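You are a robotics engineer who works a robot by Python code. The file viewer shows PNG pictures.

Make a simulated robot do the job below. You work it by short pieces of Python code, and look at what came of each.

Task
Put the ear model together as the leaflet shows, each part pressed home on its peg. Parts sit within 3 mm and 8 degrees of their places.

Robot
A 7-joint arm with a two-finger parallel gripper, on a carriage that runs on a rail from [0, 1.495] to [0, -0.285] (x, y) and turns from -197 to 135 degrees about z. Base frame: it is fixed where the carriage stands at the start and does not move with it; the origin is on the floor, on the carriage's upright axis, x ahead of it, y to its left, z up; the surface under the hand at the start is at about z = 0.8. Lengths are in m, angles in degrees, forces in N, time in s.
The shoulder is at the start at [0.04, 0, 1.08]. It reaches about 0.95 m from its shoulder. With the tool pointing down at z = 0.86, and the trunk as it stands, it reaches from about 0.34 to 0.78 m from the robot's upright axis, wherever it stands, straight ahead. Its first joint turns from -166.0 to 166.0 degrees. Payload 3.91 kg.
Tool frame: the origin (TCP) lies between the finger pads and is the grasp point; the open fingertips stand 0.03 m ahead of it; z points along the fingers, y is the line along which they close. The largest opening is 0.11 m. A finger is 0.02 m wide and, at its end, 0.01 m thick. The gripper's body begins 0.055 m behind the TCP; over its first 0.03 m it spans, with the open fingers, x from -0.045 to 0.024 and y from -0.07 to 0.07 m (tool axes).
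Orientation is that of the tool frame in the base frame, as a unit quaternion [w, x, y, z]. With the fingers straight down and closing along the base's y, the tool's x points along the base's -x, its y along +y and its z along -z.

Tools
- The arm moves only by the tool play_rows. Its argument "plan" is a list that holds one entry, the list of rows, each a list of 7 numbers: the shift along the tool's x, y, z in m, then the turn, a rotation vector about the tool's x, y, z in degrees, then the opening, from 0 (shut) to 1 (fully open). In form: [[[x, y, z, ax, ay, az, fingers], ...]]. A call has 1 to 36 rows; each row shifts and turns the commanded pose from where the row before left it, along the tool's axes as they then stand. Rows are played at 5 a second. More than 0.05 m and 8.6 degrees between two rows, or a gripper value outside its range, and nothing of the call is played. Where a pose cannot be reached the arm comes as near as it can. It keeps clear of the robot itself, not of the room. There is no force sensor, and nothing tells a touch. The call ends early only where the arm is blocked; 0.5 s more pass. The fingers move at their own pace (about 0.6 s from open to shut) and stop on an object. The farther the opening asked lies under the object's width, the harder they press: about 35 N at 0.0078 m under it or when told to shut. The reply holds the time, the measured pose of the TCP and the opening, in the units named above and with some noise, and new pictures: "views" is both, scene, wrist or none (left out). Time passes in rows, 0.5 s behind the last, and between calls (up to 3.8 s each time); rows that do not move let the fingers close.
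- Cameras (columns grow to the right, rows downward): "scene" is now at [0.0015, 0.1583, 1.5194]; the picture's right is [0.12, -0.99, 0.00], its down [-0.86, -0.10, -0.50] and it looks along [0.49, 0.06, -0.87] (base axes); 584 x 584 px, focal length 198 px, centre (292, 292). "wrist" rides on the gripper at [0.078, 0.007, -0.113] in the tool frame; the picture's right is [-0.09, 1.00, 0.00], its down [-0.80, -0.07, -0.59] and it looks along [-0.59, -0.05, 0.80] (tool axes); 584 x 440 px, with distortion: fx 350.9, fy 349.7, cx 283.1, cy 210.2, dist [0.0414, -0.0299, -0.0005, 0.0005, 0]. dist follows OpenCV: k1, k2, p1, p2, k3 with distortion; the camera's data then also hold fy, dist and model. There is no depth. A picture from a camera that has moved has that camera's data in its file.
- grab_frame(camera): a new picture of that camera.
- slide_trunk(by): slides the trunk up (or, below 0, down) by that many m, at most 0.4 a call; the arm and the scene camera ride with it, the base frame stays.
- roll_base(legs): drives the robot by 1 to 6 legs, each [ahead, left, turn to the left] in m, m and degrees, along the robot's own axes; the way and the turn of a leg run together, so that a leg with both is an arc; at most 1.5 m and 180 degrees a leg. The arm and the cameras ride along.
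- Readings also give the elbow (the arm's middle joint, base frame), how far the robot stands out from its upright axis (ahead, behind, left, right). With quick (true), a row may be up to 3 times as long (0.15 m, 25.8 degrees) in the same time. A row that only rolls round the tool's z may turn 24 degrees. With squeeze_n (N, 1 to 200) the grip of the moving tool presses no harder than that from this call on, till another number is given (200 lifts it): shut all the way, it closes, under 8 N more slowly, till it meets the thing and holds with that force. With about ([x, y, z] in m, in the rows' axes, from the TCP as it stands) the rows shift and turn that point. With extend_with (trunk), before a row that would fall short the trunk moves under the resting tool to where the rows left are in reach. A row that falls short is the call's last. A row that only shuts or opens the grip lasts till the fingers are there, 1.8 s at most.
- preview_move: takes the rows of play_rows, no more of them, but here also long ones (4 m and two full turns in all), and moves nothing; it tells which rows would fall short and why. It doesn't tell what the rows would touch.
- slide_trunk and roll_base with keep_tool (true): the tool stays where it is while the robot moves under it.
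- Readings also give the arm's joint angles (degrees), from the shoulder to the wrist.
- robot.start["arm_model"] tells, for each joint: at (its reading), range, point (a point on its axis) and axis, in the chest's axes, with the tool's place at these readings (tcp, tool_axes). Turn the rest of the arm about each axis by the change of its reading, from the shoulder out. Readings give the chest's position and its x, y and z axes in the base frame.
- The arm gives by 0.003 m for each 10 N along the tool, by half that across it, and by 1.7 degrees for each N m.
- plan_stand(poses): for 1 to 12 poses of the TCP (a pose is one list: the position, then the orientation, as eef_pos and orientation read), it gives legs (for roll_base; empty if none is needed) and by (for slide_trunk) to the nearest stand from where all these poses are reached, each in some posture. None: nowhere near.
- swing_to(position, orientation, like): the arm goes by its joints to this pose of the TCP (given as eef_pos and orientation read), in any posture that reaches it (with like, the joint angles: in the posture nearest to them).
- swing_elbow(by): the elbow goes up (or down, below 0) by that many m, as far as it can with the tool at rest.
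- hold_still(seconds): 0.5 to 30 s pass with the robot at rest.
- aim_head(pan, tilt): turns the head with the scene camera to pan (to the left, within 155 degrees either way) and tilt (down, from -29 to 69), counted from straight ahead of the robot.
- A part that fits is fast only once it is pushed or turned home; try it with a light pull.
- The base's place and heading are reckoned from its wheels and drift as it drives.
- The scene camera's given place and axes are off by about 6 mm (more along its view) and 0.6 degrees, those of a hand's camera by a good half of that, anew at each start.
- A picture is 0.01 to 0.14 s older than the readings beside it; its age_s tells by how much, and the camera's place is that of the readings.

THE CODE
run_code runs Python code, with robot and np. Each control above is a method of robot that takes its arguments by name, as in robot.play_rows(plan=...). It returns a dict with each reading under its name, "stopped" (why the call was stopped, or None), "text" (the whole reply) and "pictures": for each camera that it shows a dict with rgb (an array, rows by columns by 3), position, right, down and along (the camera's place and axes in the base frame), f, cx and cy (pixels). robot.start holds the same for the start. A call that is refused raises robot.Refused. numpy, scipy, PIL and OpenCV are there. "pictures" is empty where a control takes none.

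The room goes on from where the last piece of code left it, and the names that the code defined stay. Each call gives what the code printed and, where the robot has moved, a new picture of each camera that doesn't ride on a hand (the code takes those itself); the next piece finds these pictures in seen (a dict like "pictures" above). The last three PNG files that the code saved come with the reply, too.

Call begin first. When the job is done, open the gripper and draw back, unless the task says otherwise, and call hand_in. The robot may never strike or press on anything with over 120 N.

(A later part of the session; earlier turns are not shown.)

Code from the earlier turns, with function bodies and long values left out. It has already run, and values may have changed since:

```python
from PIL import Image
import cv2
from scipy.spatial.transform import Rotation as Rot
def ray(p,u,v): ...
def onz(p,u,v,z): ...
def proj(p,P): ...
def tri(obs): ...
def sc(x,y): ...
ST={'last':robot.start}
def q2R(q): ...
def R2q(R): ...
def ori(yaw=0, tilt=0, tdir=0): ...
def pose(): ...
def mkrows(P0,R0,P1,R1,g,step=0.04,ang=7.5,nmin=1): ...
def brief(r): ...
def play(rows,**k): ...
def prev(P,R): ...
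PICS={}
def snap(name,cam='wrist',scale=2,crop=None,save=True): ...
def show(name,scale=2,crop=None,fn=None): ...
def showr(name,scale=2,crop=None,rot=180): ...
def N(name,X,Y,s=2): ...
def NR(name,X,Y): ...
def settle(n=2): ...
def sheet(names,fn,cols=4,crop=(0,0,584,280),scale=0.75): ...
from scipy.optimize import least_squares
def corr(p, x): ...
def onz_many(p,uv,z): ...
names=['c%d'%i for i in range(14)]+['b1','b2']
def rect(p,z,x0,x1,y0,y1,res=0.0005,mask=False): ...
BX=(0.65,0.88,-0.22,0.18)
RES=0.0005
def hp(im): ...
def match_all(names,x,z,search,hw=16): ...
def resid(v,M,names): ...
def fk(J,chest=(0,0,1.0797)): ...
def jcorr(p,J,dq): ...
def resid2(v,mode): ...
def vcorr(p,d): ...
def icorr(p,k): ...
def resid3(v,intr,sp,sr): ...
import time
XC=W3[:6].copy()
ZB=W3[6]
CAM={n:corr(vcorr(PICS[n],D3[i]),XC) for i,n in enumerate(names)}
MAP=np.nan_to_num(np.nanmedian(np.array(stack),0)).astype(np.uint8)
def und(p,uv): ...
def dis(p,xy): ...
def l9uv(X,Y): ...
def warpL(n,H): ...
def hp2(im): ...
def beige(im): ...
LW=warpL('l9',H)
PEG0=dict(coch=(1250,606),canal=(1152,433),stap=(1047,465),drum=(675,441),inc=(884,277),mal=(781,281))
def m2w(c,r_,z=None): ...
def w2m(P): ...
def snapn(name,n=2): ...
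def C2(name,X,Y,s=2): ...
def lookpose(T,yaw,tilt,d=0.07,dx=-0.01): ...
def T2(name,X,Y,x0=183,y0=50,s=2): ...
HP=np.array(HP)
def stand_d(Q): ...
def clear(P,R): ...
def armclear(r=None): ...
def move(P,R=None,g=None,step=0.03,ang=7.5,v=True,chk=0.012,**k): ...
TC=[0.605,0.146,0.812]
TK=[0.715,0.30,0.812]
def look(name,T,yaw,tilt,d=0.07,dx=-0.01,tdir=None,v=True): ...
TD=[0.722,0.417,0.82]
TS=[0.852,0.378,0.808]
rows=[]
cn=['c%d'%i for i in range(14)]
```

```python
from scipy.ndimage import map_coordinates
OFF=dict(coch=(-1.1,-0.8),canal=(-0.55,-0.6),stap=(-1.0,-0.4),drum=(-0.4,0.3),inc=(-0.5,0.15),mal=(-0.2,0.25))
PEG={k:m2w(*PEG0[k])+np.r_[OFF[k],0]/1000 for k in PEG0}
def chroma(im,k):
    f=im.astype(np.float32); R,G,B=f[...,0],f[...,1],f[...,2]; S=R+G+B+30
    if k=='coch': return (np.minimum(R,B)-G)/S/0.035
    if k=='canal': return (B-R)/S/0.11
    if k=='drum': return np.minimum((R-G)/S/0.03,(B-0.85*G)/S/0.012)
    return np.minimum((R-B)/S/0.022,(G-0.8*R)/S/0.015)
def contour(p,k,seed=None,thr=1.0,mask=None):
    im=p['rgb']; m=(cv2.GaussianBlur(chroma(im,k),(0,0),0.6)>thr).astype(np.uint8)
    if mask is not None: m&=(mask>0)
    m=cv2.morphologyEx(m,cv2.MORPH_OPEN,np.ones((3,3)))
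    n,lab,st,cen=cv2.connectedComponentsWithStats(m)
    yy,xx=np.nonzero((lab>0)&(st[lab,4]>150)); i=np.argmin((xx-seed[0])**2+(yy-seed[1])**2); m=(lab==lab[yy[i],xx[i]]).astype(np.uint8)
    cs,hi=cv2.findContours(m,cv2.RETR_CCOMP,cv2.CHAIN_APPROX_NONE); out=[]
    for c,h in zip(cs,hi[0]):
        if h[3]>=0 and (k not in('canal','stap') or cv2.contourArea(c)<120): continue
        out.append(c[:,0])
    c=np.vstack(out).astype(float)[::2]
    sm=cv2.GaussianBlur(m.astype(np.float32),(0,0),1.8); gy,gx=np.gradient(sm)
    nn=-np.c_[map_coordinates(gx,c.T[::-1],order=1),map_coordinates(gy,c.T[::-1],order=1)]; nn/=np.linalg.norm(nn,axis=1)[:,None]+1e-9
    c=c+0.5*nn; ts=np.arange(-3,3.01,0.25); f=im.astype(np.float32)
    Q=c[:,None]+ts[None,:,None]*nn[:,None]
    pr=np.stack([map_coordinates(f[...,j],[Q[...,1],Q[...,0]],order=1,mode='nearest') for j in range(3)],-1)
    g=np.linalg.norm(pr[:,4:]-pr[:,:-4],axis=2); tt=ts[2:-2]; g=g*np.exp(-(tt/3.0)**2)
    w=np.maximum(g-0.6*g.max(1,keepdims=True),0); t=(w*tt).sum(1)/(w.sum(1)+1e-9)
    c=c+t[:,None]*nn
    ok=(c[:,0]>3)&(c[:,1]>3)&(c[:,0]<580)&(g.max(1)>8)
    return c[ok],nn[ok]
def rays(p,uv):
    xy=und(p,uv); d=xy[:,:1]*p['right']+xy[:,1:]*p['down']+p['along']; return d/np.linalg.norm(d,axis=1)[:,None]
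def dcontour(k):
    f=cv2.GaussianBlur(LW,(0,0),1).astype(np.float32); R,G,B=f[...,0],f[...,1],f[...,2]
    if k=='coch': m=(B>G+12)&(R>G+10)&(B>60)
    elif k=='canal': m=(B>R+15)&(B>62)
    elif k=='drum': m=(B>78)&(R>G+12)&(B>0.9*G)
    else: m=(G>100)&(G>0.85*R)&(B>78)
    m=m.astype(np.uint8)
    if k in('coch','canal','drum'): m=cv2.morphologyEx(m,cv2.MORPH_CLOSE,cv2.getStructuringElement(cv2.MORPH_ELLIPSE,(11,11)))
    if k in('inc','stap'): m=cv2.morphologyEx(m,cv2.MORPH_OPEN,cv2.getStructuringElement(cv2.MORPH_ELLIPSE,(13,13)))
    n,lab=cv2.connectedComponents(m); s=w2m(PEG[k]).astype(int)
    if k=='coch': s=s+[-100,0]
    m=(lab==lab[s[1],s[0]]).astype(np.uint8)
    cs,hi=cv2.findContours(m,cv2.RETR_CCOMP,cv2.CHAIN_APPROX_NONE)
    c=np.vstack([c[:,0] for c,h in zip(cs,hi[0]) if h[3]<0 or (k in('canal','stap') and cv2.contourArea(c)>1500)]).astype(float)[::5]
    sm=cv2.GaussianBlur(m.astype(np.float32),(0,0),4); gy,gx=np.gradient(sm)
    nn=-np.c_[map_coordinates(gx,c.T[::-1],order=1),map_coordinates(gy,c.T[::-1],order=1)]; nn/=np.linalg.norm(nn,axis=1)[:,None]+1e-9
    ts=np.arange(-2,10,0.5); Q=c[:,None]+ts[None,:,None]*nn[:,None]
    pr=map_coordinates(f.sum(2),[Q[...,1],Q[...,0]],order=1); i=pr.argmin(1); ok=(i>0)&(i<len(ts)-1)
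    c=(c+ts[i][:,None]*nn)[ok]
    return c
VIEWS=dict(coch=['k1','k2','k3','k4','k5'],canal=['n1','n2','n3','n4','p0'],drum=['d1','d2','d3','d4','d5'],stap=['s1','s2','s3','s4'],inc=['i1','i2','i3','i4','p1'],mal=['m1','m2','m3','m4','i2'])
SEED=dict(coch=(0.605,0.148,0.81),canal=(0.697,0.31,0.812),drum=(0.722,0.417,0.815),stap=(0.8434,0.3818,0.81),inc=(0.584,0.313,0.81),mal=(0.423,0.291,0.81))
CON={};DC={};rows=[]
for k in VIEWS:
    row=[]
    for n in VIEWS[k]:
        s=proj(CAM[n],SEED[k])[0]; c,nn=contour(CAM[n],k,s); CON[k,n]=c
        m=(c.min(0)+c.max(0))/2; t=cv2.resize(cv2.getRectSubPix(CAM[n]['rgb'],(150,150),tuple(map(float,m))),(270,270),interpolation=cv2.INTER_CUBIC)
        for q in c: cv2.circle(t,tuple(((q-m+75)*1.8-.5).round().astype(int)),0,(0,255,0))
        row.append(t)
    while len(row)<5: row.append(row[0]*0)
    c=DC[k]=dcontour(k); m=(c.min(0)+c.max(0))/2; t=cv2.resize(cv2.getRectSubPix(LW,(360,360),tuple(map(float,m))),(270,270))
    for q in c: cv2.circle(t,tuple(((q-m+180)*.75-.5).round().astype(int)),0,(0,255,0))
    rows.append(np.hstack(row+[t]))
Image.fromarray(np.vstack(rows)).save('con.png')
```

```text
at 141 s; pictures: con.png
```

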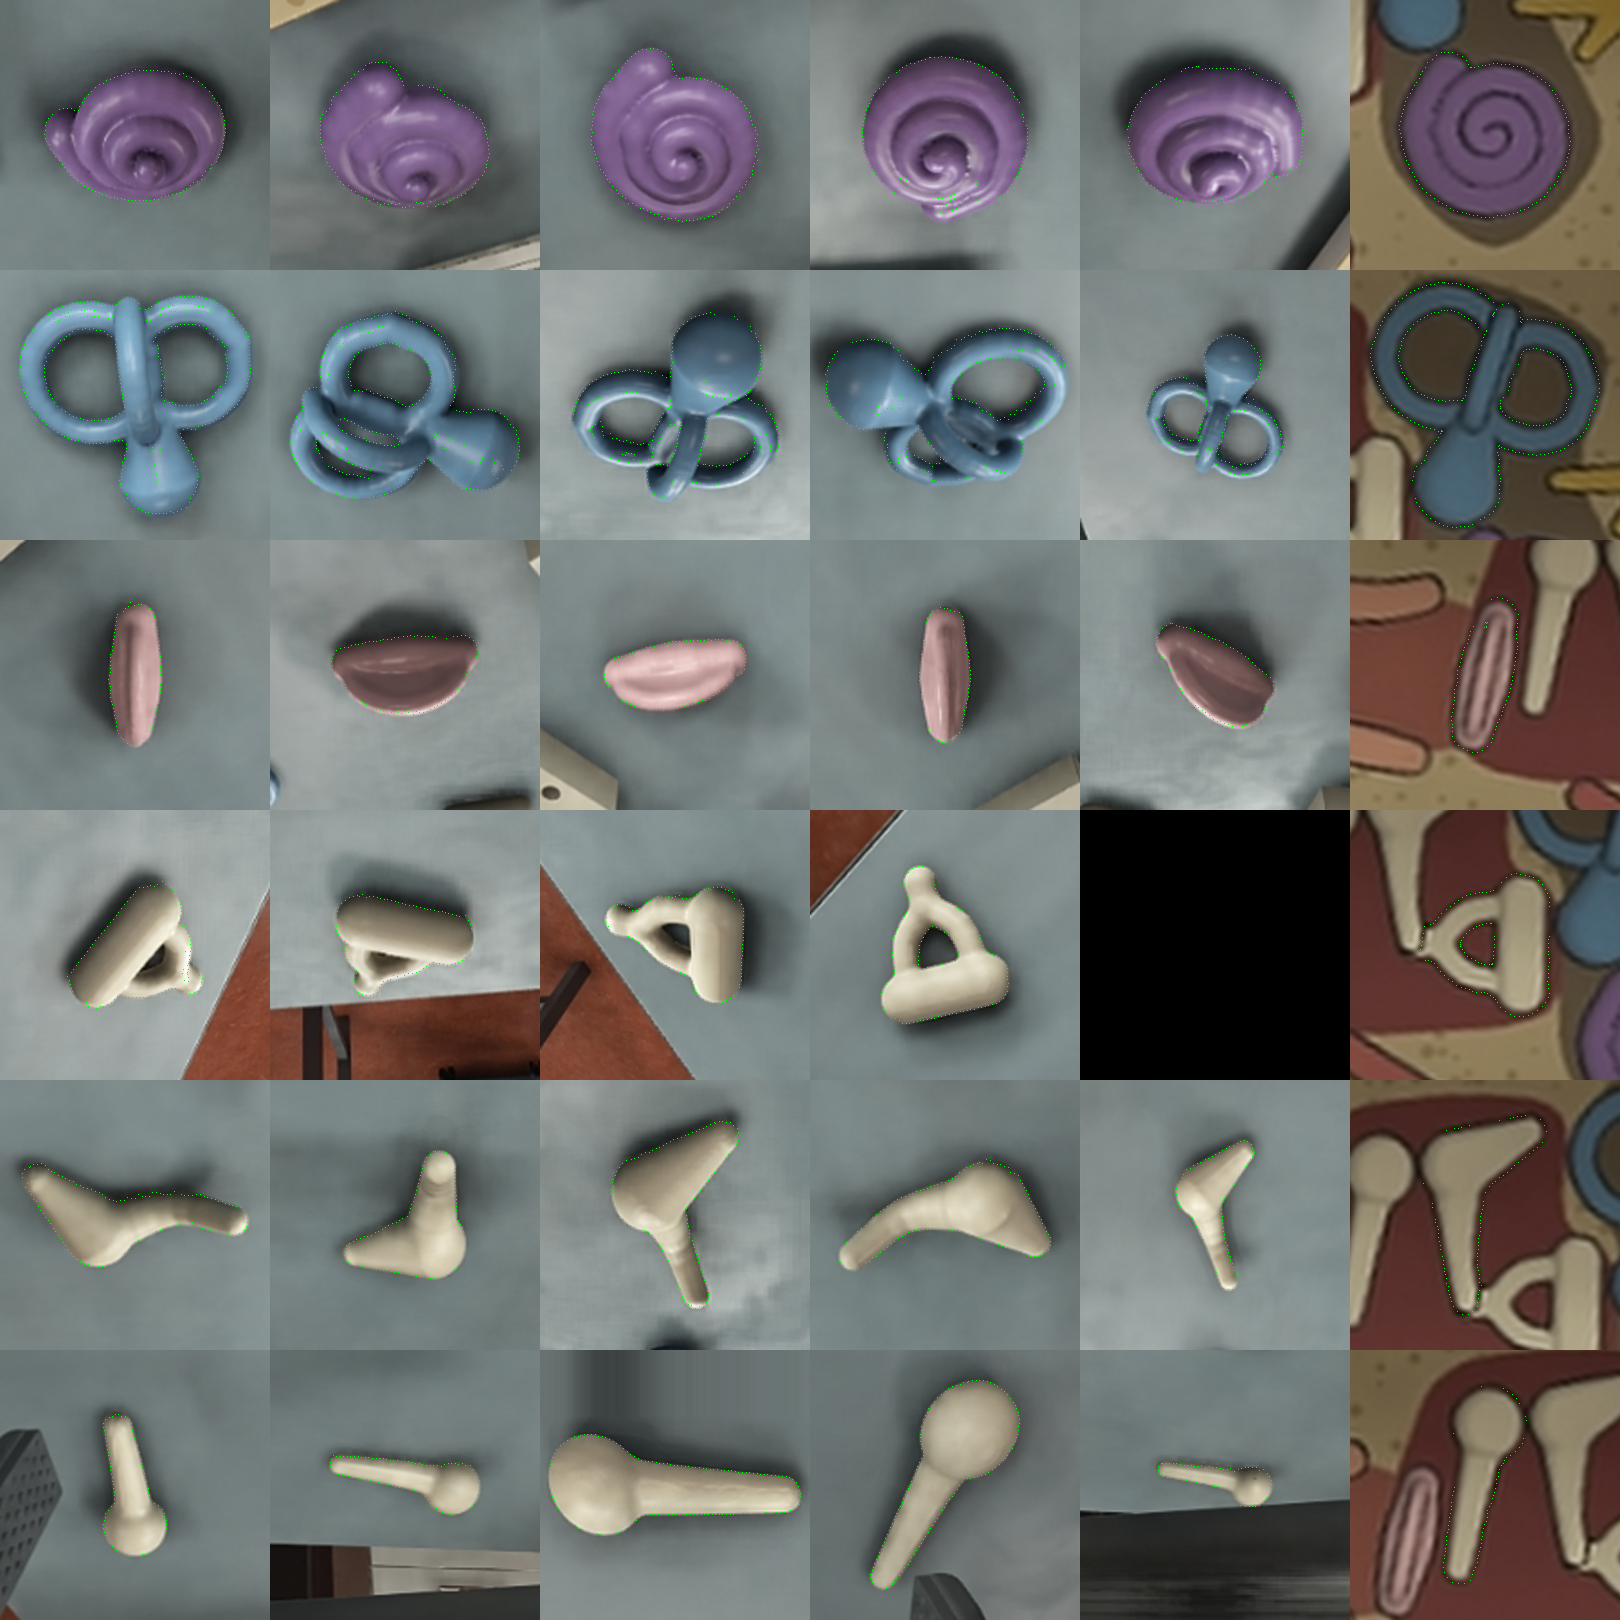

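```python
def chroma(im,k):
    f=im.astype(np.float32); R,G,B=f[...,0],f[...,1],f[...,2]; S=R+G+B+30
    if k=='coch': return (np.minimum(R,B)-G)/S/0.03
    if k=='canal': return (B-R)/S/0.078
    if k=='drum': return np.minimum((R-G)/S/0.03,(B-0.85*G)/S/0.012)
    return np.minimum((R-B)/S/0.022,(G-0.8*R)/S/0.015)
for n in VIEWS['canal']: CON['canal',n]=contour(CAM[n],'canal',proj(CAM[n],SEED['canal'])[0])[0]
for n,top,bot in [('k4',(296,447),(293,416))]:
    Pt=onz(*T2(n,*top,s=2.4),ZB); o,d=ray(*T2(n,*bot,s=2.4)); t=((Pt-o)[:2]@d[:2])/(d[:2]@d[:2]); print('board corner',Pt,'foot',o+t*d)
def chain(pts,n=12):
    pts=np.array(pts,float); return np.vstack([np.linspace(a,b,n) for a,b in zip(pts[:-1],pts[1:])])
from scipy.interpolate import CubicSpline
def m_mal(v): return np.vstack([v[0:4],chain([np.r_[v[0:2]+v[12:14],v[4:6]],v[6:10]],45), chain([np.r_[v[0:2],v[10:12]],np.r_[v[6:8],v[14:16]]],45)])
def m_inc(v):
    v=v.reshape(-1,4); return np.vstack([v[0],chain(v[1:3],25),chain(v[3:7],16)])
def m_stap(v):
    v=v.reshape(-1,4); return np.vstack([chain(v[0:2],30),chain(v[2:4],30),chain([v[4],v[5],v[6],v[10]],10),chain([v[7],v[8],v[9],v[10]],10),chain([v[10],v[11]],8),v[12]])
def m_drum(v):
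    base=chain(v[:12].reshape(3,4),20); a,b=v[0:2],v[8:10]; c=(a+b)/2; u=(b-a)/np.linalg.norm(b-a); out=[base]
    th=np.linspace(0,np.pi,50)
    for s in (1,0.85,0.7,0.55): out.append(np.c_[c[0]+u[0]*v[12]*np.cos(th),c[1]+u[1]*v[12]*np.cos(th),v[13]+s*v[14]*np.sin(th),np.full(50,v[15]*(1 if s==1 else .8))])
    return np.vstack(out)
def m_canal(v):
    th=np.linspace(0,2*np.pi,80,endpoint=False); out=[chain(v[:8].reshape(2,4),16)]
    for w in (v[8:13],v[13:18]): out.append(np.c_[w[0]+w[3]*np.cos(th),w[1]+w[3]*np.sin(th),np.full(80,w[2]),np.full(80,w[4])])
    w=v[18:25]; a=np.radians(w[6]); z=np.maximum(w[2]+w[4]*np.sin(th),v[10]); out.append(np.c_[w[0]+w[3]*np.cos(th)*np.cos(a),w[1]+w[3]*np.cos(th)*np.sin(a),z,np.full(80,w[5])])
    return np.vstack(out)
def m_coch(v):
    t=np.linspace(0,1,260)**1.3; th=np.radians(v[2]+t*936); kn=[0,.06,.13,.25,.4,.6,.8,1]
    rho=CubicSpline(kn,v[3:11])(t); z=np.polyval(v[11:14],t); r=np.polyval(v[14:17],t)
    return np.c_[v[0]+rho*np.cos(th),v[1]+rho*np.sin(th),z,r]
MOD=dict(mal=m_mal,inc=m_inc,stap=m_stap,drum=m_drum,canal=m_canal,coch=m_coch)
V0=dict(mal=[0,0,10,11.2, 8,6, 49.4,-9.7,4,3.8, 6,5.5, 0,0, 3.8,3.6],
 inc=[0,0,10,11.5, 0,1,10,11, -12,25,4.5,4, 3,0,9,8, 16,0.7,7,6, 27,1.6,7,5, 44.6,3.3,17,3.8],
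 stap=[-15,0,8,8.2, 15,0,8,8.2, -15,0,10,8, 15,0,10,8, -12.6,-7,6,4.2, -10.5,-17,6,4.2, -5,-24,6,4.2, 12.6,-7,6,4.2, 10,-17,6,4.2, 5,-24,6,4.2, 0,-27,6,4.2, 0,-32,6,3.5, 0,-34,6,4.6],
 drum=[-19.5,4.5,5,5.5, 0,0,7,8, 19.5,-4.5,5,5.5, 19.5,7,17,3.2],
 canal=[0,0,13,14, -17,5,9,7, -42.5,-3.7,4,20.5,4.3, -32,26,4,17.5,4.3, -38,11,16,18.5,16,4.3,-17.4],
 coch=[0,0,-146, 26,24.3,21.5,18,15,10,5,1, 0,20,7, 0,-3.5,7.5])
V0={k:np.array(v,float) for k,v in V0.items()}
TP0=dict(mal=(0.422,0.290,93),inc=(0.584,0.313,9),stap=(0.8434,0.3818,70),drum=(0.722,0.417,70),canal=(0.697,0.31,165),coch=(0.6045,0.149,175))
def sil(S,o,d):
    D=S[:,:3]-o; al=d@D.T; return (np.sqrt(np.maximum((D*D).sum(1)[None]-al*al,0))-S[:,3]).min(1)
def place(S,T): # T: x,y,z mm, yaw, rx, ry deg
    R=Rot.from_rotvec(np.radians([T[4],T[5],0]))*Rot.from_euler('z',T[3],degrees=True)
    return np.c_[R.apply(S[:,:3])+T[:3],S[:,3]]
ZT=0.800
FIT={}
def fitmodel(k):
    ns=VIEWS[k]; nv=len(V0[k]); Rs=[rays(CAM[n],CON[k,n]) for n in ns]
    dc=np.array([(m2w(*q)-PEG[k])[:2]*1000 for q in DC[k]])
    def f(x):
        S=MOD[k](x[:nv]); T=np.r_[x[nv:nv+2],ZT*1000,x[nv+2:nv+5]]; off=x[nv+5]; dv=x[nv+6:].reshape(-1,3); Sw=place(S,T)
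        out=[sil(Sw,CAM[n]['position']*1000+dv[i],Rs[i])/0.25 for i,n in enumerate(ns)]
        out.append(((np.linalg.norm(dc[:,None]-S[None,:,:2],axis=2)-S[:,3]).min(1)-off)/0.3)
        return np.concatenate(out+[(x[:nv]-V0[k])/3,dv.ravel()/0.5,x[nv+3:nv+5]/0.3,[off/0.5]])
    x=np.r_[V0[k],TP0[k][0]*1000,TP0[k][1]*1000,TP0[k][2],0,0,0,np.zeros(3*len(ns))]
    idx=np.r_[nv:nv+3]
    def g(y): z=x.copy(); z[idx]=y; return f(z)
    x[idx]=least_squares(g,x[idx],loss='soft_l1').x
    s=least_squares(f,x,loss='soft_l1',max_nfev=40); x=s.x
    FIT[k]=dict(v=x[:nv],S=MOD[k](x[:nv]),T=np.r_[x[nv:nv+2],ZT*1000,x[nv+2:nv+5]],dv=x[nv+6:].reshape(-1,3))
    print(k,'rms',np.sqrt(np.mean(s.fun**2))*.25,'T',FIT[k]['T'].round(1),'off',x[nv+5].round(2),'\n v',x[:nv].round(1),'\n dv',FIT[k]['dv'].round(1).tolist(),'zmin',(FIT[k]['S'][:,2]-FIT[k]['S'][:,3]).min().round(1),'zmax',(FIT[k]['S'][:,2]+FIT[k]['S'][:,3]).max().round(1))
t0=time.time()
for k in MOD: fitmodel(k); print(time.time()-t0)
```

```text
board corner [0.6683 0.1568 0.8221] foot [0.6683 0.1567 0.8082]
mal rms 0.3221157336278658 T [421.8 289.6 800.   93.1   0.    0. ] off 1.02 
 v [ 0.5 -0.   9.5 11.7  7.5  6.9 48.5 -9.9  5.5  4.2  6.   5.7  0.2 -0.5
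  4.3  3.1] 
 dv [[-0.5, -1.6, -0.1], [1.2, 0.5, 1.0], [-0.1, -0.2, -3.2], [-1.0, 1.9, -1.8], [0.8, -0.3, 3.0]] zmin -2.2 zmax 21.2
2.894886016845703
inc rms 0.266536818347636 T [584.1 315.1 800.    9.5  -0.1   0.2] off 0.78 
 v [ -0.4  -0.7   9.3  10.8   0.1  -0.1   8.7  11.6 -11.5  25.2   4.9   4.5
   3.7   0.4   8.5   8.8  16.2   0.5   5.8   6.7  28.3   0.8   5.6   5.2
  44.8   3.2  16.8   4.4] 
 dv [[0.1, -0.4, 0.8], [0.4, -0.5, 3.2], [2.3, -0.2, -0.1], [-1.3, 1.4, -0.3], [-0.7, 0.7, -1.2]] zmin -2.9 zmax 21.2
5.095701217651367
stap rms 0.43961929800804145 T [844.5 383.  800.   63.4   0.1   0. ] off 0.7 
 v [-14.6  -0.1   6.9   8.5  15.   -0.2   6.8   8.4 -14.6   0.5   9.3   7.
  15.    0.    8.8   6.7 -13.1  -6.6   5.9   4.4 -10.5 -18.4   5.2   4.3
  -7.  -22.4   4.9   4.6  12.9  -6.8   5.9   4.2  10.1 -18.5   5.3   4.4
   5.7 -23.4   5.    4.4  -1.  -27.6   5.1   5.1   1.1 -31.9   6.9   3.1
  -0.1 -36.6   5.2   4.9] 
 dv [[0.6, -0.7, 0.1], [-0.3, -0.3, 0.9], [0.3, 0.7, 0.7], [-1.2, 0.3, -0.4]] zmin -1.6 zmax 16.3
12.185823440551758
drum rms 0.3954671494413255 T [728.2 420.8 800.   67.   -0.1  -0.2] off 0.35 
 v [-18.9   4.4   5.3   6.4  -0.4   0.2   6.7   9.2  18.2  -4.1   4.8   6.5
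  18.5   6.8  16.9   4.1] 
 dv [[0.5, -0.5, -0.0], [-0.5, 0.7, 0.6], [-0.1, 0.0, 0.3], [-0.8, -0.2, -0.9], [1.4, 0.1, -0.1]] zmin -2.6 zmax 27.8
15.026081562042236
canal rms 0.8026909753573109 T [697.5 309.8 800.  170.6   0.4   0. ] off 0.53 
 v [  0.3   0.    9.2  14.2 -17.    5.4   7.    7.2 -41.7  -4.3   5.7  19.6
   4.1 -31.3  25.    6.   17.6   4.2 -37.4  10.7  13.8  22.6  18.4   1.4
 -21.9] 
 dv [[-0.3, 0.1, -0.5], [-0.2, 2.0, -1.4], [2.4, -0.0, 2.3], [-0.2, -2.9, 0.1], [0.2, -0.1, 0.4]] zmin -5.1 zmax 33.5
29.290035724639893
coch rms 0.6508778170105384 T [605.1 146.2 800.  138.9  -0.1   0.4] off 0.22 
 v [  -1.5    1.6 -146.2   27.4   29.    27.1   20.4   20.    13.8    4.4
    1.    -3.9   16.3    8.9   -9.9    0.2    3.4] 
 dv [[0.2, 3.8, -1.1], [-2.8, 2.2, -0.1], [-1.0, -0.2, 2.9], [0.6, -0.5, 2.5], [0.5, -4.0, -1.6]] zmin 5.5 zmax 17.1
36.08376693725586
at 141 s; pictures: none, as the robot has not moved
```

```python
def drawS(p,Sw,img,org,sc,col=(0,255,0)):
    m=np.zeros(img.shape[:2],np.uint8); P=Sw[:,:3]/1000; D=P-p['position']; dist=np.linalg.norm(D,axis=1); d=D/dist[:,None]
    e1=np.cross(d,p['down']);e1/=np.linalg.norm(e1,axis=1)[:,None];e2=np.cross(d,e1); a=np.linspace(0,2*np.pi,24,endpoint=False)
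    Q=P[:,None]+(Sw[:,3]/1000)[:,None,None]*(np.cos(a)[None,:,None]*e1[:,None]+np.sin(a)[None,:,None]*e2[:,None])
    uv=(proj(p,Q.reshape(-1,3)).reshape(len(P),24,2)-org+.5)*sc-.5
    for q in uv: cv2.fillConvexPoly(m,(q*16).round().astype(np.int32),1,shift=4)
    cs,_=cv2.findContours(m,cv2.RETR_LIST,cv2.CHAIN_APPROX_NONE); cv2.drawContours(img,cs,-1,col,1); return img
def tile(p,Sw,size=150,sc=2.0):
    m=proj(p,(Sw[:,:3].min(0)+Sw[:,:3].max(0))/2000)[0]
    t=cv2.resize(cv2.getRectSubPix(p['rgb'],(size,size),tuple(map(float,m))),None,fx=sc,fy=sc,interpolation=cv2.INTER_CUBIC)
    return drawS(p,Sw,t,m-(size-1)/2,sc)
def showfits(ks,fn='fit.png'):
    rows=[]
    for k in ks:
        F=FIT[k]; row=[tile(dict(CAM[n],position=CAM[n]['position']+F['dv'][i]/1000),place(F['S'],F['T']),150,1.8) for i,n in enumerate(VIEWS[k])]
        while len(row)<5: row.append(row[0]*0)
        c=DC[k]; m=(c.min(0)+c.max(0))/2; t=cv2.resize(cv2.getRectSubPix(LW,(360,360),tuple(map(float,m))),(270,270)); mk=np.zeros((270,270),np.uint8)
        for s in F['S']: cv2.circle(mk,tuple((((w2m(PEG[k]+s[:3]/1000)-m+180)*.75-.5)*16).round().astype(int)),int(max(s[3],0)*3*16),1,-1,shift=4)
        cv2.drawContours(t,cv2.findContours(mk,cv2.RETR_LIST,cv2.CHAIN_APPROX_NONE)[0],-1,(0,255,0),1)
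        rows.append(np.hstack(row[:5]+[t]))
    Image.fromarray(np.vstack(rows)).save(fn)
showfits(list(MOD))
print('apex',tri([T2('k1',236,268,s=2.4),T2('k2',230,271,s=2.4),T2('k3',223,251,s=2.4),T2('k4',234,254,s=2.4),T2('k5',228,275,s=2.4)]))
print('tail',tri([T2('k1',125,212,s=2.4),T2('k2',180,142,s=2.4),T2('k3',184,126,s=2.4)]))
show('k4',6,(200,190,340,260))
```

```text
apex (array([0.6056, 0.1459, 0.8257]), [array([-1.9,  0.1]), array([-1.1,  1.1]), array([2.7, 0.5]), array([0.1, 1. ]), array([-0.8, -1.8])])
tail (array([0.6312, 0.1449, 0.8053]), [array([1. , 2.2]), array([-0.3, -2.1]), array([ 1.6, -0. ])])
at 141 s; pictures: fit.png, k4.png
```

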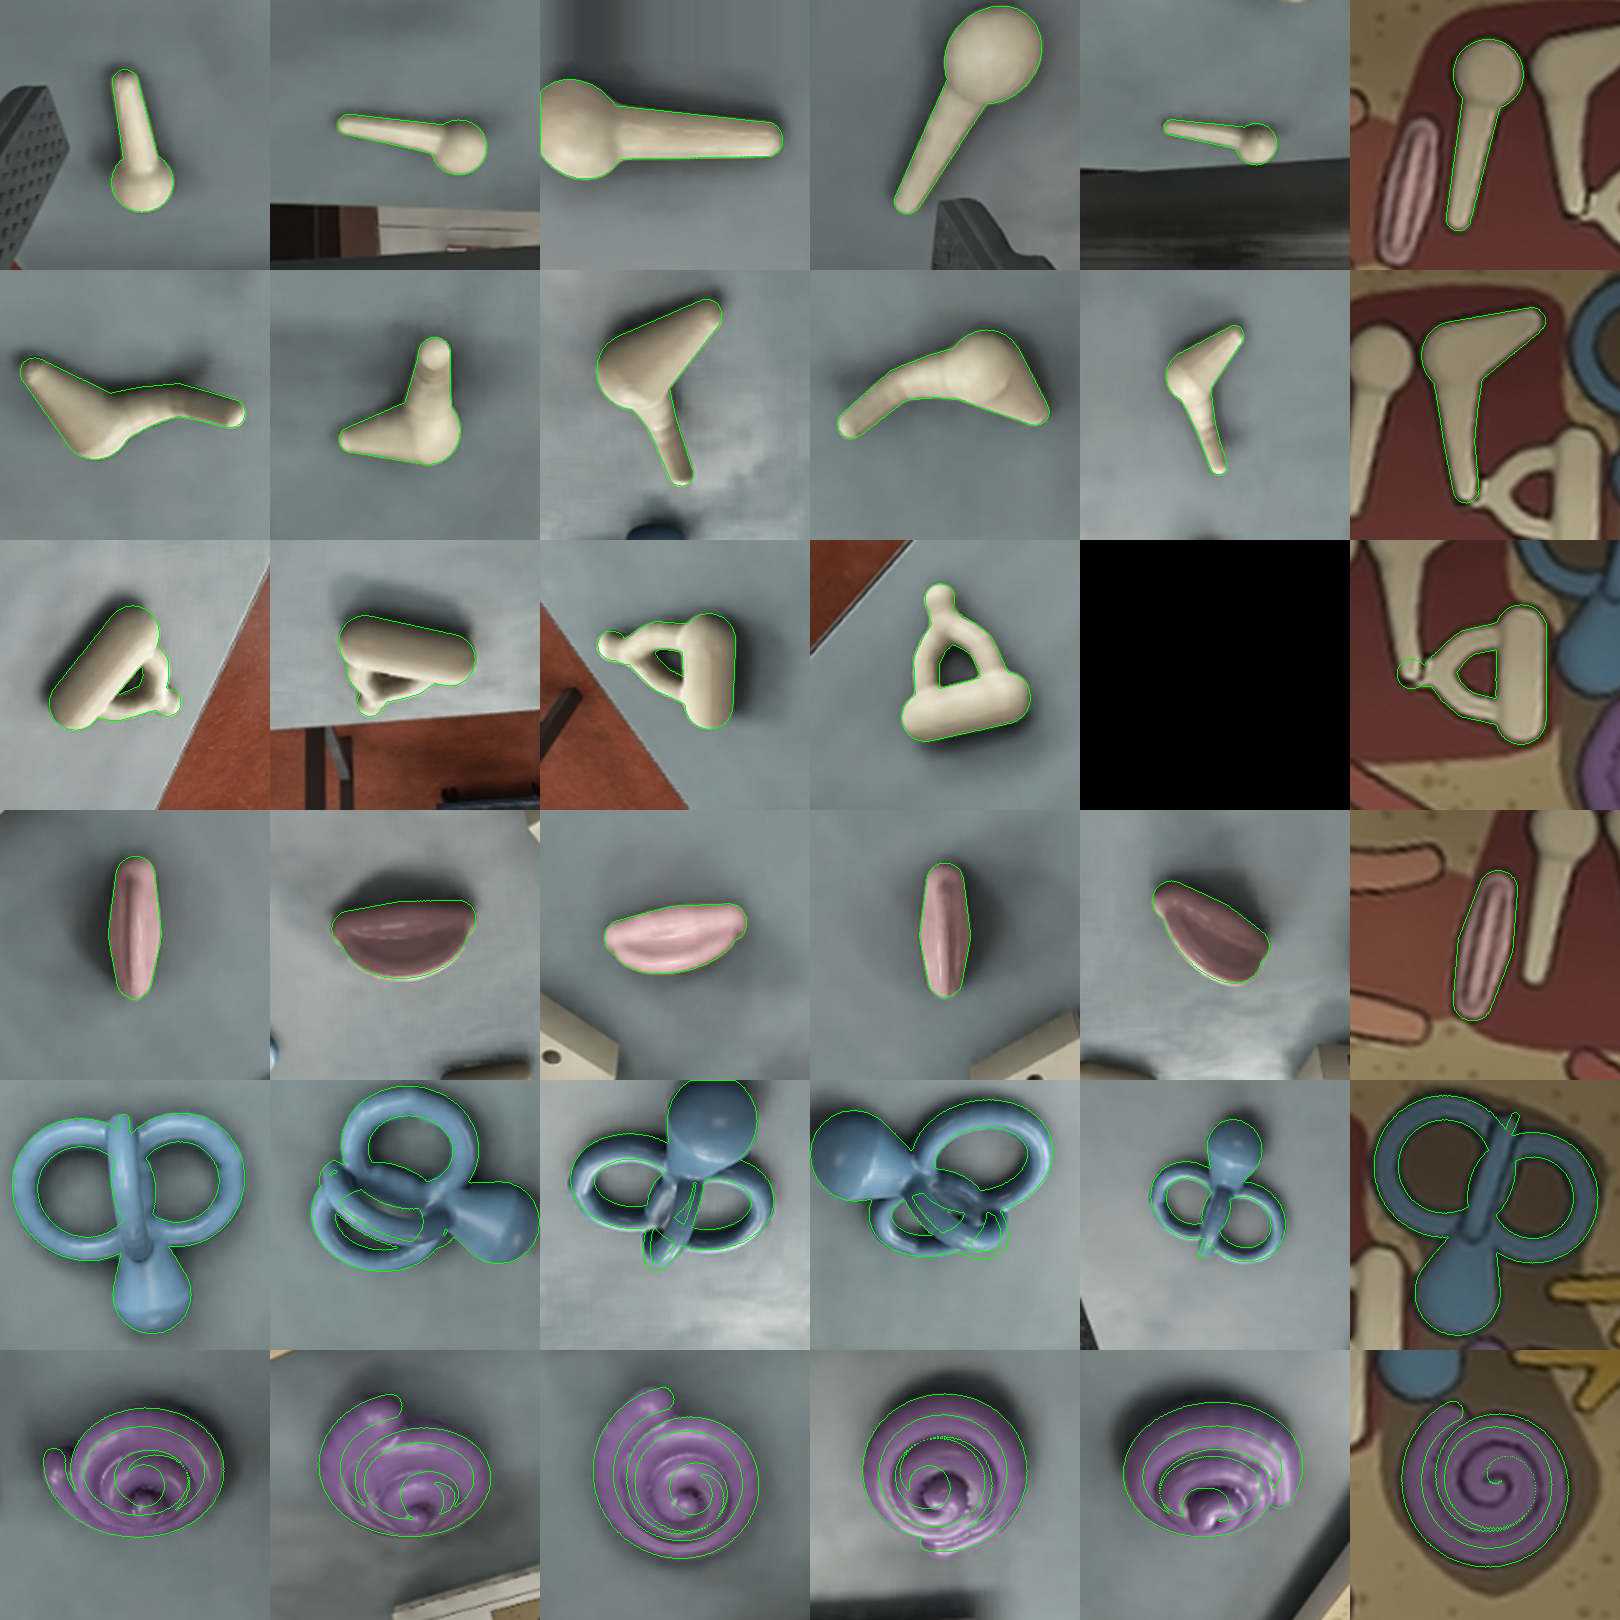

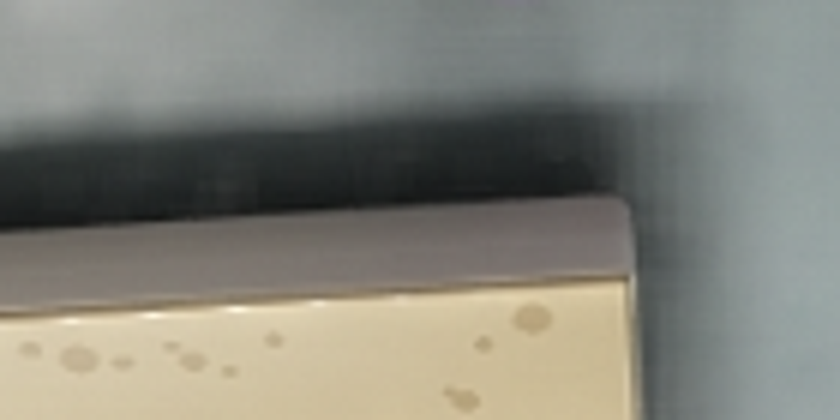

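```python
SIG={k:np.full(len(V0[k]),3.0) for k in V0}
V0['coch']=np.array([0,0,-144, 26,24.3,21.5,18,15,10,5,1, 0,18,6, 0,-3.2,7.2],float)
SIG['coch']=np.array([.5,.5,5, 2,2,2,2,1,.5,.3,.1, .5,.3,.3, .03,.05,.06])
V0['canal']=np.array([0,0,10,14, -17,5,7,7, -41.7,-4.3,5,19.6,4.2, -31.3,25,5,17.6,4.2, -37.5,10.7,12.5,18.5,17,4.2,-17.4])
SIG['canal'][23]=0.02; SIG['canal'][24]=1
TP0['coch']=(0.6056,0.146,142); TP0['canal']=(0.6975,0.3098,170.6)
def fitmodel(k):
    ns=VIEWS[k]; nv=len(V0[k]); Rs=[rays(CAM[n],CON[k,n]) for n in ns]
    dc=np.array([(m2w(*q)-PEG[k])[:2]*1000 for q in DC[k]])
    def f(x):
        S=MOD[k](x[:nv]); T=np.r_[x[nv:nv+2],ZT*1000,x[nv+2:nv+5]]; off=x[nv+5]; dv=x[nv+6:].reshape(-1,3); Sw=place(S,T)
        out=[sil(Sw,CAM[n]['position']*1000+dv[i],Rs[i])/0.35 for i,n in enumerate(ns)]
        out.append(((np.linalg.norm(dc[:,None]-S[None,:,:2],axis=2)-S[:,3]).min(1)-off)/0.35)
        a=np.concatenate(out); a=np.sign(a)*np.sqrt(2*(np.sqrt(1+a*a)-1))
        return np.concatenate([a,(x[:nv]-V0[k])/SIG[k],dv.ravel()/0.4,x[nv+3:nv+5]/0.2,[(off-0.7)/0.1]])
    x=np.r_[V0[k],TP0[k][0]*1000,TP0[k][1]*1000,TP0[k][2],0,0,0.7,np.zeros(3*len(ns))]
    idx=np.r_[nv:nv+3]
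    def g(y): z=x.copy(); z[idx]=y; return f(z)
    x[idx]=least_squares(g,x[idx]).x
    s=least_squares(f,x,max_nfev=40); x=s.x
    FIT[k]=dict(v=x[:nv],S=MOD[k](x[:nv]),T=np.r_[x[nv:nv+2],ZT*1000,x[nv+2:nv+5]],dv=x[nv+6:].reshape(-1,3))
    print(k,'rms',(np.sqrt(np.mean(s.fun**2))*.35).round(2),'T',FIT[k]['T'].round(1),'off',x[nv+5].round(2),'\n v',x[:nv].round(1),'\n dv',FIT[k]['dv'].round(1).tolist(),'zmin',(FIT[k]['S'][:,2]-FIT[k]['S'][:,3]).min().round(1),'zmax',(FIT[k]['S'][:,2]+FIT[k]['S'][:,3]).max().round(1))
TP0.update(stap=(0.8445,0.383,63.4),drum=(0.7282,0.4208,67),inc=(0.5841,0.3151,9.5))
for k in MOD: fitmodel(k)
showfits(['coch','canal'])
```

```text
mal rms 0.28 T [421.7 289.3 800.   93.1   0.    0. ] off 0.87 
 v [  0.5   0.1   8.6  11.8   6.6   7.   48.8 -10.    4.6   4.2   6.    5.5
   0.4  -0.6   3.9   3.5] 
 dv [[-0.1, -0.4, 0.2], [0.9, 0.1, 0.0], [-0.6, 0.3, -1.4], [-0.2, 0.7, -0.5], [-0.0, -0.7, 1.7]] zmin -3.2 zmax 20.4
inc rms 0.24 T [584.5 315.  800.    9.6  -0.    0.1] off 0.71 
 v [  1.   -0.3   7.   11.1   0.   -0.    7.3  11.6 -11.5  25.3   3.3   4.5
   3.2   0.4   6.9   8.9  19.5   0.6   3.9   6.3  29.7   1.    4.6   5.1
  45.    3.2  15.4   4.4] 
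 dv [[0.5, 0.1, -0.1], [0.3, -0.8, 1.3], [1.0, -0.2, 0.1], [-0.9, 0.3, -0.5], [-0.9, 0.6, -0.4]] zmin -4.3 zmax 19.8
stap rms 0.28 T [845.  383.1 800.   63.6   0.    0. ] off 0.65 
 v [-14.6  -0.2   5.9   8.5  14.3  -0.1   6.2   8.4 -14.    1.2   8.6   7.5
  15.1  -0.4   5.8   8.4 -12.7  -8.2   4.9   4.5 -10.6 -18.2   4.3   4.3
  -7.5 -22.    4.1   4.6  12.4  -8.6   5.    4.2  10.1 -18.6   4.3   4.4
   6.4 -22.8   4.2   4.4  -0.6 -28.    3.5   5.2  -0.2 -30.2   6.2   3.9
  -0.2 -36.8   4.3   4.9] 
 dv [[0.6, -0.0, -0.1], [-0.0, -0.3, 0.3], [0.4, 0.3, 0.4], [-0.9, 0.0, -0.2]] zmin -2.6 zmax 16.0
drum rms 0.28 T [728.2 420.9 800.   67.   -0.   -0.1] off 0.43 
 v [-19.    4.4   5.2   6.4  -0.4   0.2   6.6   9.2  18.2  -4.1   4.8   6.5
  18.4   6.7  16.8   4.2] 
 dv [[0.5, -0.4, -0.1], [-0.2, 0.5, 0.2], [-0.2, 0.1, 0.2], [-0.9, -0.2, -0.5], [0.7, 0.0, 0.3]] zmin -2.6 zmax 27.7
canal rms 0.46 T [697.3 309.7 800.  170.6  -0.1   0.1] off 0.49 
 v [  0.4  -0.1   8.1  14.3 -16.6   5.2   5.8   7.4 -41.8  -4.3   4.7  19.6
   4.1 -31.3  25.2   4.6  17.6   4.2 -37.6  10.6   9.2  18.7  15.8   4.2
 -18.4] 
 dv [[-0.2, -0.0, -0.7], [-0.6, 1.2, -1.4], [1.6, 0.2, 1.8], [-0.5, -1.5, 0.4], [-0.3, 0.1, 0.1]] zmin -6.2 zmax 29.3
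coch rms 0.53 T [605.5 146.  800.  141.1   0.3   0.3] off 0.4 
 v [  -0.5   -0.2 -143.1   24.3   23.5   21.8   18.8   15.3    9.9    5.
    1.    -0.5   17.6    5.6   -0.    -3.2    7. ] 
 dv [[0.4, 1.1, -0.6], [-0.2, 0.8, -0.0], [-0.7, -0.3, 0.2], [0.5, -0.8, 1.5], [-0.1, -0.7, -0.4]] zmin -1.4 zmax 26.5
at 141 s; pictures: fit.png
```

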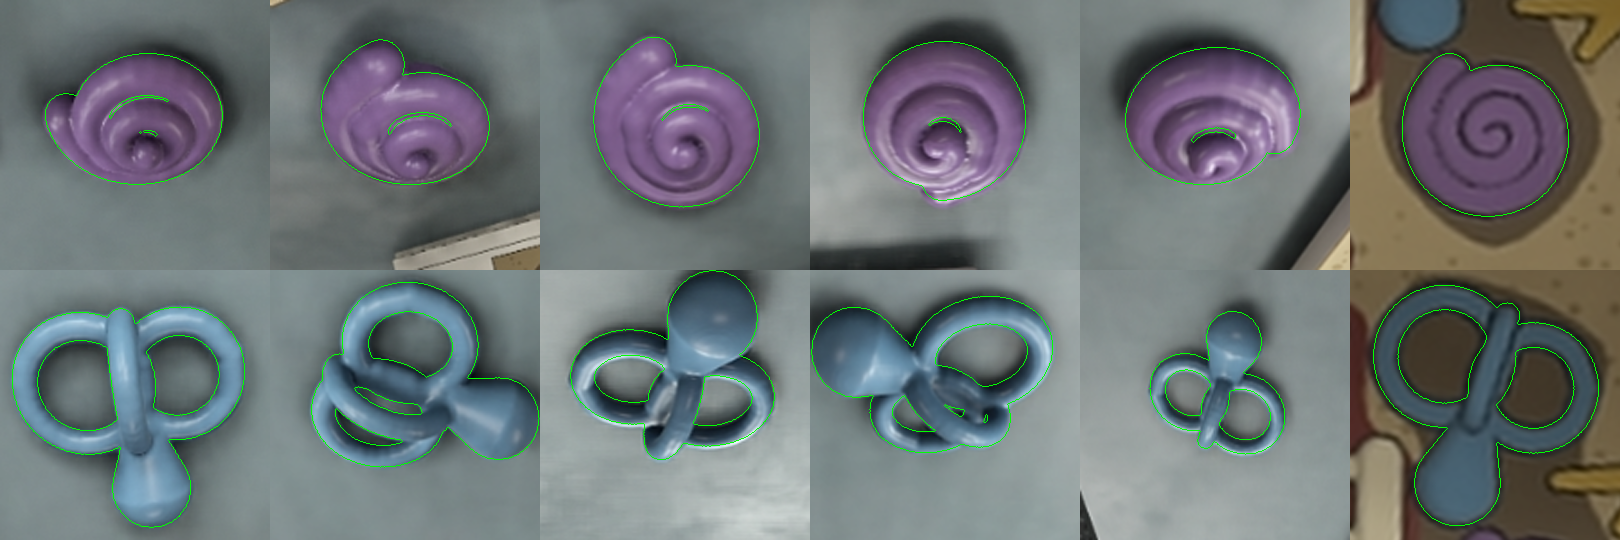

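```python
ns=[n for n in CAM if 'tcp' in PICS[n] and n not in names]
ct=np.array([PICS[n]['tcp'][1].inv().apply(CAM[n]['position']-PICS[n]['tcp'][0]) for n in ns]); print(np.median(ct,0),ct.mean(0),ct.std(0))
CT={k:np.mean([PICS[n]['tcp'][1].inv().apply(CAM[n][k]) for n in ns],0) for k in ['right','down','along']}
CT['position']=ct.mean(0)
for k in ['f','fy','cx','cy','dist']: CT[k]=PICS['p0'][k]
CT=corr(CT,np.zeros(6)); print(CT)
a=Image.fromarray(PICS['m4']['rgb']).crop((110,140,190,220)).resize((800,800),Image.BICUBIC); b=Image.fromarray(PICS['m4']['rgb']).crop((370,125,450,205)).resize((800,800),Image.BICUBIC)
Image.fromarray((255*(np.hstack([a,b])/255.)**0.6).astype(np.uint8)).save('f.png')
for (u,v_,y) in [(146.3,161.5,-.055),(158.5,196,-.055),(394.5,141.5,.055),(391,179,.055)]:
    o,d=ray(CT,u,v_); print((o+d*(y-o[1])/d[1])*1000)
```

```text
[ 0.0813  0.0126 -0.1141] [ 0.0814  0.0128 -0.114 ] [0.0012 0.0009 0.0006]
{'right': array([-0.0924,  0.9957, -0.0043]), 'down': array([-0.8002, -0.0768, -0.5948]), 'along': array([-0.5925, -0.0515,  0.8039]), 'position': array([ 0.0814,  0.0128, -0.114 ]), 'f': 350.9, 'fy': 349.7, 'cx': 283.1, 'cy': 210.2, 'dist': array([ 0.0414, -0.0299, -0.0005,  0.0005,  0.    ])}
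[ 10.6288 -55.      26.9571]
[ -7.8437 -55.      26.3604]
[10.6877 55.     25.6433]
[-7.7982 55.     24.8331]
at 141 s; pictures: f.png
```

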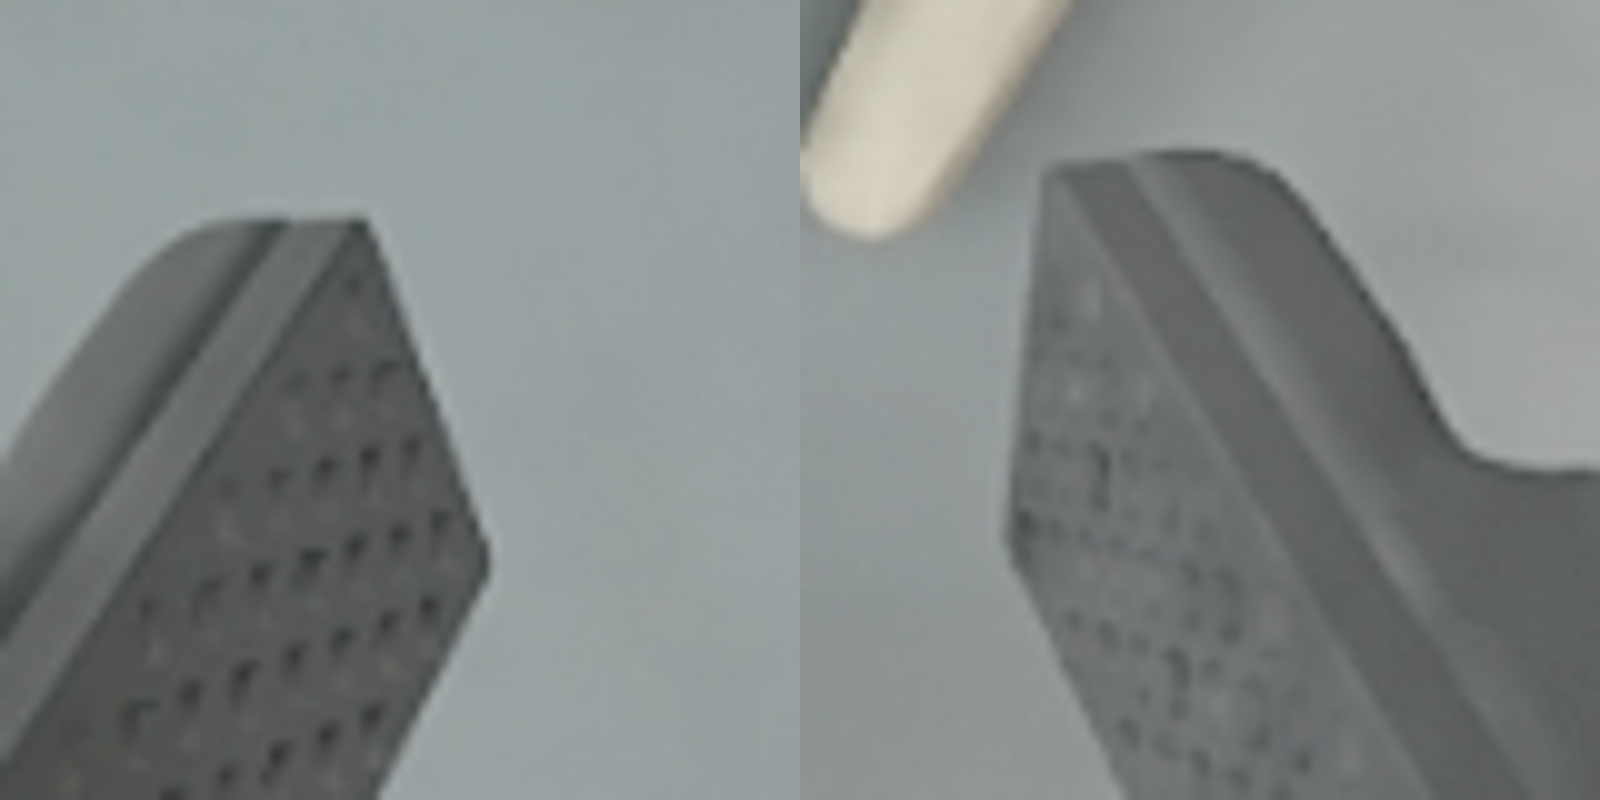

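```python
PLACED={}
def fmask(w,grow=0.002):
    m=np.ones((440,584),np.uint8)
    cv2.fillPoly(m,[np.array([(0,270),(122,275),(430,252),(520,245),(584,245),(584,440),(0,440)],np.int32)],0)
    for s in(-1,1):
        for (z0,z1,t) in[(0.012,0.028,0.012),(-0.05,0.014,0.021)]:
            Q=[(x,s*y,z) for x in(-0.008-grow,0.011+grow) for y in(w/2-grow,w/2+t+grow) for z in(z0,z1+grow)]
            cv2.fillConvexPoly(m,cv2.convexHull(proj(CT,Q).round().astype(np.int32)),0)
    return m
def smask(p,Sw,grow=0):
    m=np.zeros((440,584),np.uint8); P=Sw[:,:3]/1000; D=P-p['position']; dist=np.linalg.norm(D,axis=1); d=D/dist[:,None]
    ok=d@p['along']>0.62; P=P[ok];d=d[ok];rr=(Sw[ok,3]+grow)/1000
    if len(P)==0: return m
    e1=np.cross(d,p['down']);e1/=np.linalg.norm(e1,axis=1)[:,None];e2=np.cross(d,e1); a=np.linspace(0,2*np.pi,16,endpoint=False)
    Q=P[:,None]+rr[:,None,None]*(np.cos(a)[None,:,None]*e1[:,None]+np.sin(a)[None,:,None]*e2[:,None])
    for q in proj(p,Q.reshape(-1,3)).reshape(len(P),16,2): cv2.fillConvexPoly(m,(q*16).round().astype(np.int32),1,shift=4)
    return m
mm=np.zeros((920,1600),np.uint8); cv2.fillPoly(mm,[np.array([(350,75),(1484,97),(1471,815),(350,794)],np.int32)],1)
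cv2.line(mm,(330,350),(595,335),0,125);cv2.line(mm,(330,540),(570,548),0,135);cv2.rectangle(mm,(330,330),(600,560),0,-1)
cv2.line(mm,(810,605),(1025,770),0,125);cv2.line(mm,(1288,433),(1465,420),0,100);cv2.line(mm,(1400,450),(1372,492),0,75)
for k in PEG: cv2.circle(mm,tuple(w2m(PEG[k]).astype(int)),50,0,-1)
MAP2=cv2.GaussianBlur(MAP,(0,0),0.6)[::2,::2]; MM2=mm[::2,::2]
def bp(im,m,s1,s2):
    g=np.log(im[...,2].astype(np.float32)+25); m=m.astype(np.float32)
    f=lambda s: cv2.GaussianBlur(g*m,(0,0),s)/(cv2.GaussianBlur(m,(0,0),s)+1e-4)
    return (f(s1)-f(s2))*m
def pnp(p,w,held=None,v=True,search=14):
    p0=p; GX,GY=np.meshgrid(BX[0]+np.arange(460)*RES,BX[2]+np.arange(800)*RES,indexing='ij'); PP=np.stack([GX,GY,GX*0+ZB],-1)
    im_m=fmask(w)
    if held is not None: im_m&=1-smask(CT,held,3)
    def R_(p):
        m=im_m.copy()
        for k,T in PLACED.items(): m&=1-smask(p,place(FIT[k]['S'],T),4)
        m[:2]=0;m[:,:2]=0;m[:,-2:]=0
        im=rect(p,ZB,*BX,RES); mk=rect(dict(p,rgb=m*255),ZB,*BX,RES)>250
        return im,(mk&(MM2>0)).astype(np.uint8)
    im,m=R_(p); a=bp(im,m,1.5,6); b=bp(MAP2,MM2,1.5,6)
    C=cv2.matchTemplate(np.pad(b,search),a,cv2.TM_CCORR); _,_,_,(j,k)=cv2.minMaxLoc(C)
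    p=vcorr(p,np.r_[(k-search)*RES,(j-search)*RES,0,0,0,0]); tot=np.r_[(k-search)*RES,(j-search)*RES,0,0,0,0]
    for s1 in(2.5,2.5,1.8,1.2,1.0,1.0,1.0):
        im,m=R_(p); a=bp(im,m,s1,6); b=bp(MAP2,m,s1,6)
        gain=(cv2.GaussianBlur(a*b,(0,0),15)+1e-5)/(cv2.GaussianBlur(b*b,(0,0),15)+1e-5)
        gx,gy=np.gradient(b*gain,RES); sel=(cv2.erode(m,np.ones((5,5)))>0)&(np.hypot(*np.gradient(b))>0.004)
        X=PP[sel]-p['position']; g=np.c_[gx[sel],gy[sel]]; e=(a-b*gain)[sel]
        G=np.c_[g,-(g*X[:,:2]).sum(1)/X[:,2]]; J=np.c_[G,np.cross(X,G)]
        sg=0.012+0.25*np.hypot(*np.gradient(b))[sel]; wt=1/(1+(e/sg/2)**2)/sg**2/30
        L=np.diag(1/np.array([.005,.005,.002,.004,.004,.008])**2)
        A=J.T@(J*wt[:,None])+L; d=np.linalg.solve(A,J.T@(wt*e)-L@tot); p=vcorr(p,d); tot=tot+d
    ncc=(a*b)[sel].sum()/np.sqrt((a*a)[sel].sum()*(b*b)[sel].sum())
    if v: print('pnp shift',(tot[:3]*1000).round(2),'rot',np.degrees(tot[3:]).round(2),'n',sel.sum(),'ncc %.2f'%ncc,'sd',(np.sqrt(np.diag(np.linalg.inv(A)))[:3]*1000).round(2))
    return p
for n in ['c1','c3','c5','c8','c10']:
    q=pnp(corr(PICS[n],XC),0.11); print('   vs BA',((q['position']-CAM[n]['position'])*1000).round(2))
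for n in ['p0','k4','k5']: pnp(CAM[n],0.11)
```

```text
pnp shift [-0.4   0.19  0.49] rot [-0.05  0.03 -0.04] n 30845 ncc 1.00 sd [0.17 0.16 0.1 ]
   vs BA [-0.26 -0.16 -0.11]
pnp shift [-1.4   0.05  2.37] rot [-0.02  0.06  0.06] n 29516 ncc 0.99 sd [0.17 0.13 0.11]
   vs BA [-0.   -0.03  0.02]
pnp shift [ 0.33 -0.27  0.62] rot [ 0.01 -0.02  0.03] n 25920 ncc 0.96 sd [0.19 0.2  0.14]
   vs BA [ 0.14 -0.17  0.07]
pnp shift [-0.23  0.17  0.45] rot [-0.04  0.02 -0.04] n 35940 ncc 0.98 sd [0.19 0.13 0.11]
   vs BA [-0.03  0.08 -0.2 ]
pnp shift [ 0.76 -0.41  0.35] rot [ 0.05  0.03 -0.16] n 35379 ncc 0.98 sd [0.17 0.15 0.08]
   vs BA [-0.05 -0.01 -0.03]
pnp shift [ 1.04 -1.42 -0.37] rot [-0.01  0.04 -0.04] n 10587 ncc 0.94 sd [0.8  0.78 1.16]
pnp shift [ 1.17 -0.81  0.51] rot [-0.02 -0.04  0.02] n 3175 ncc 0.97 sd [0.93 1.12 0.89]
pnp shift [ 1.26 -1.42  0.06] rot [-0.05  0.11  0.  ] n 11449 ncc 0.90 sd [0.45 0.47 0.36]
at 141 s; pictures: none, as the robot has not moved
```

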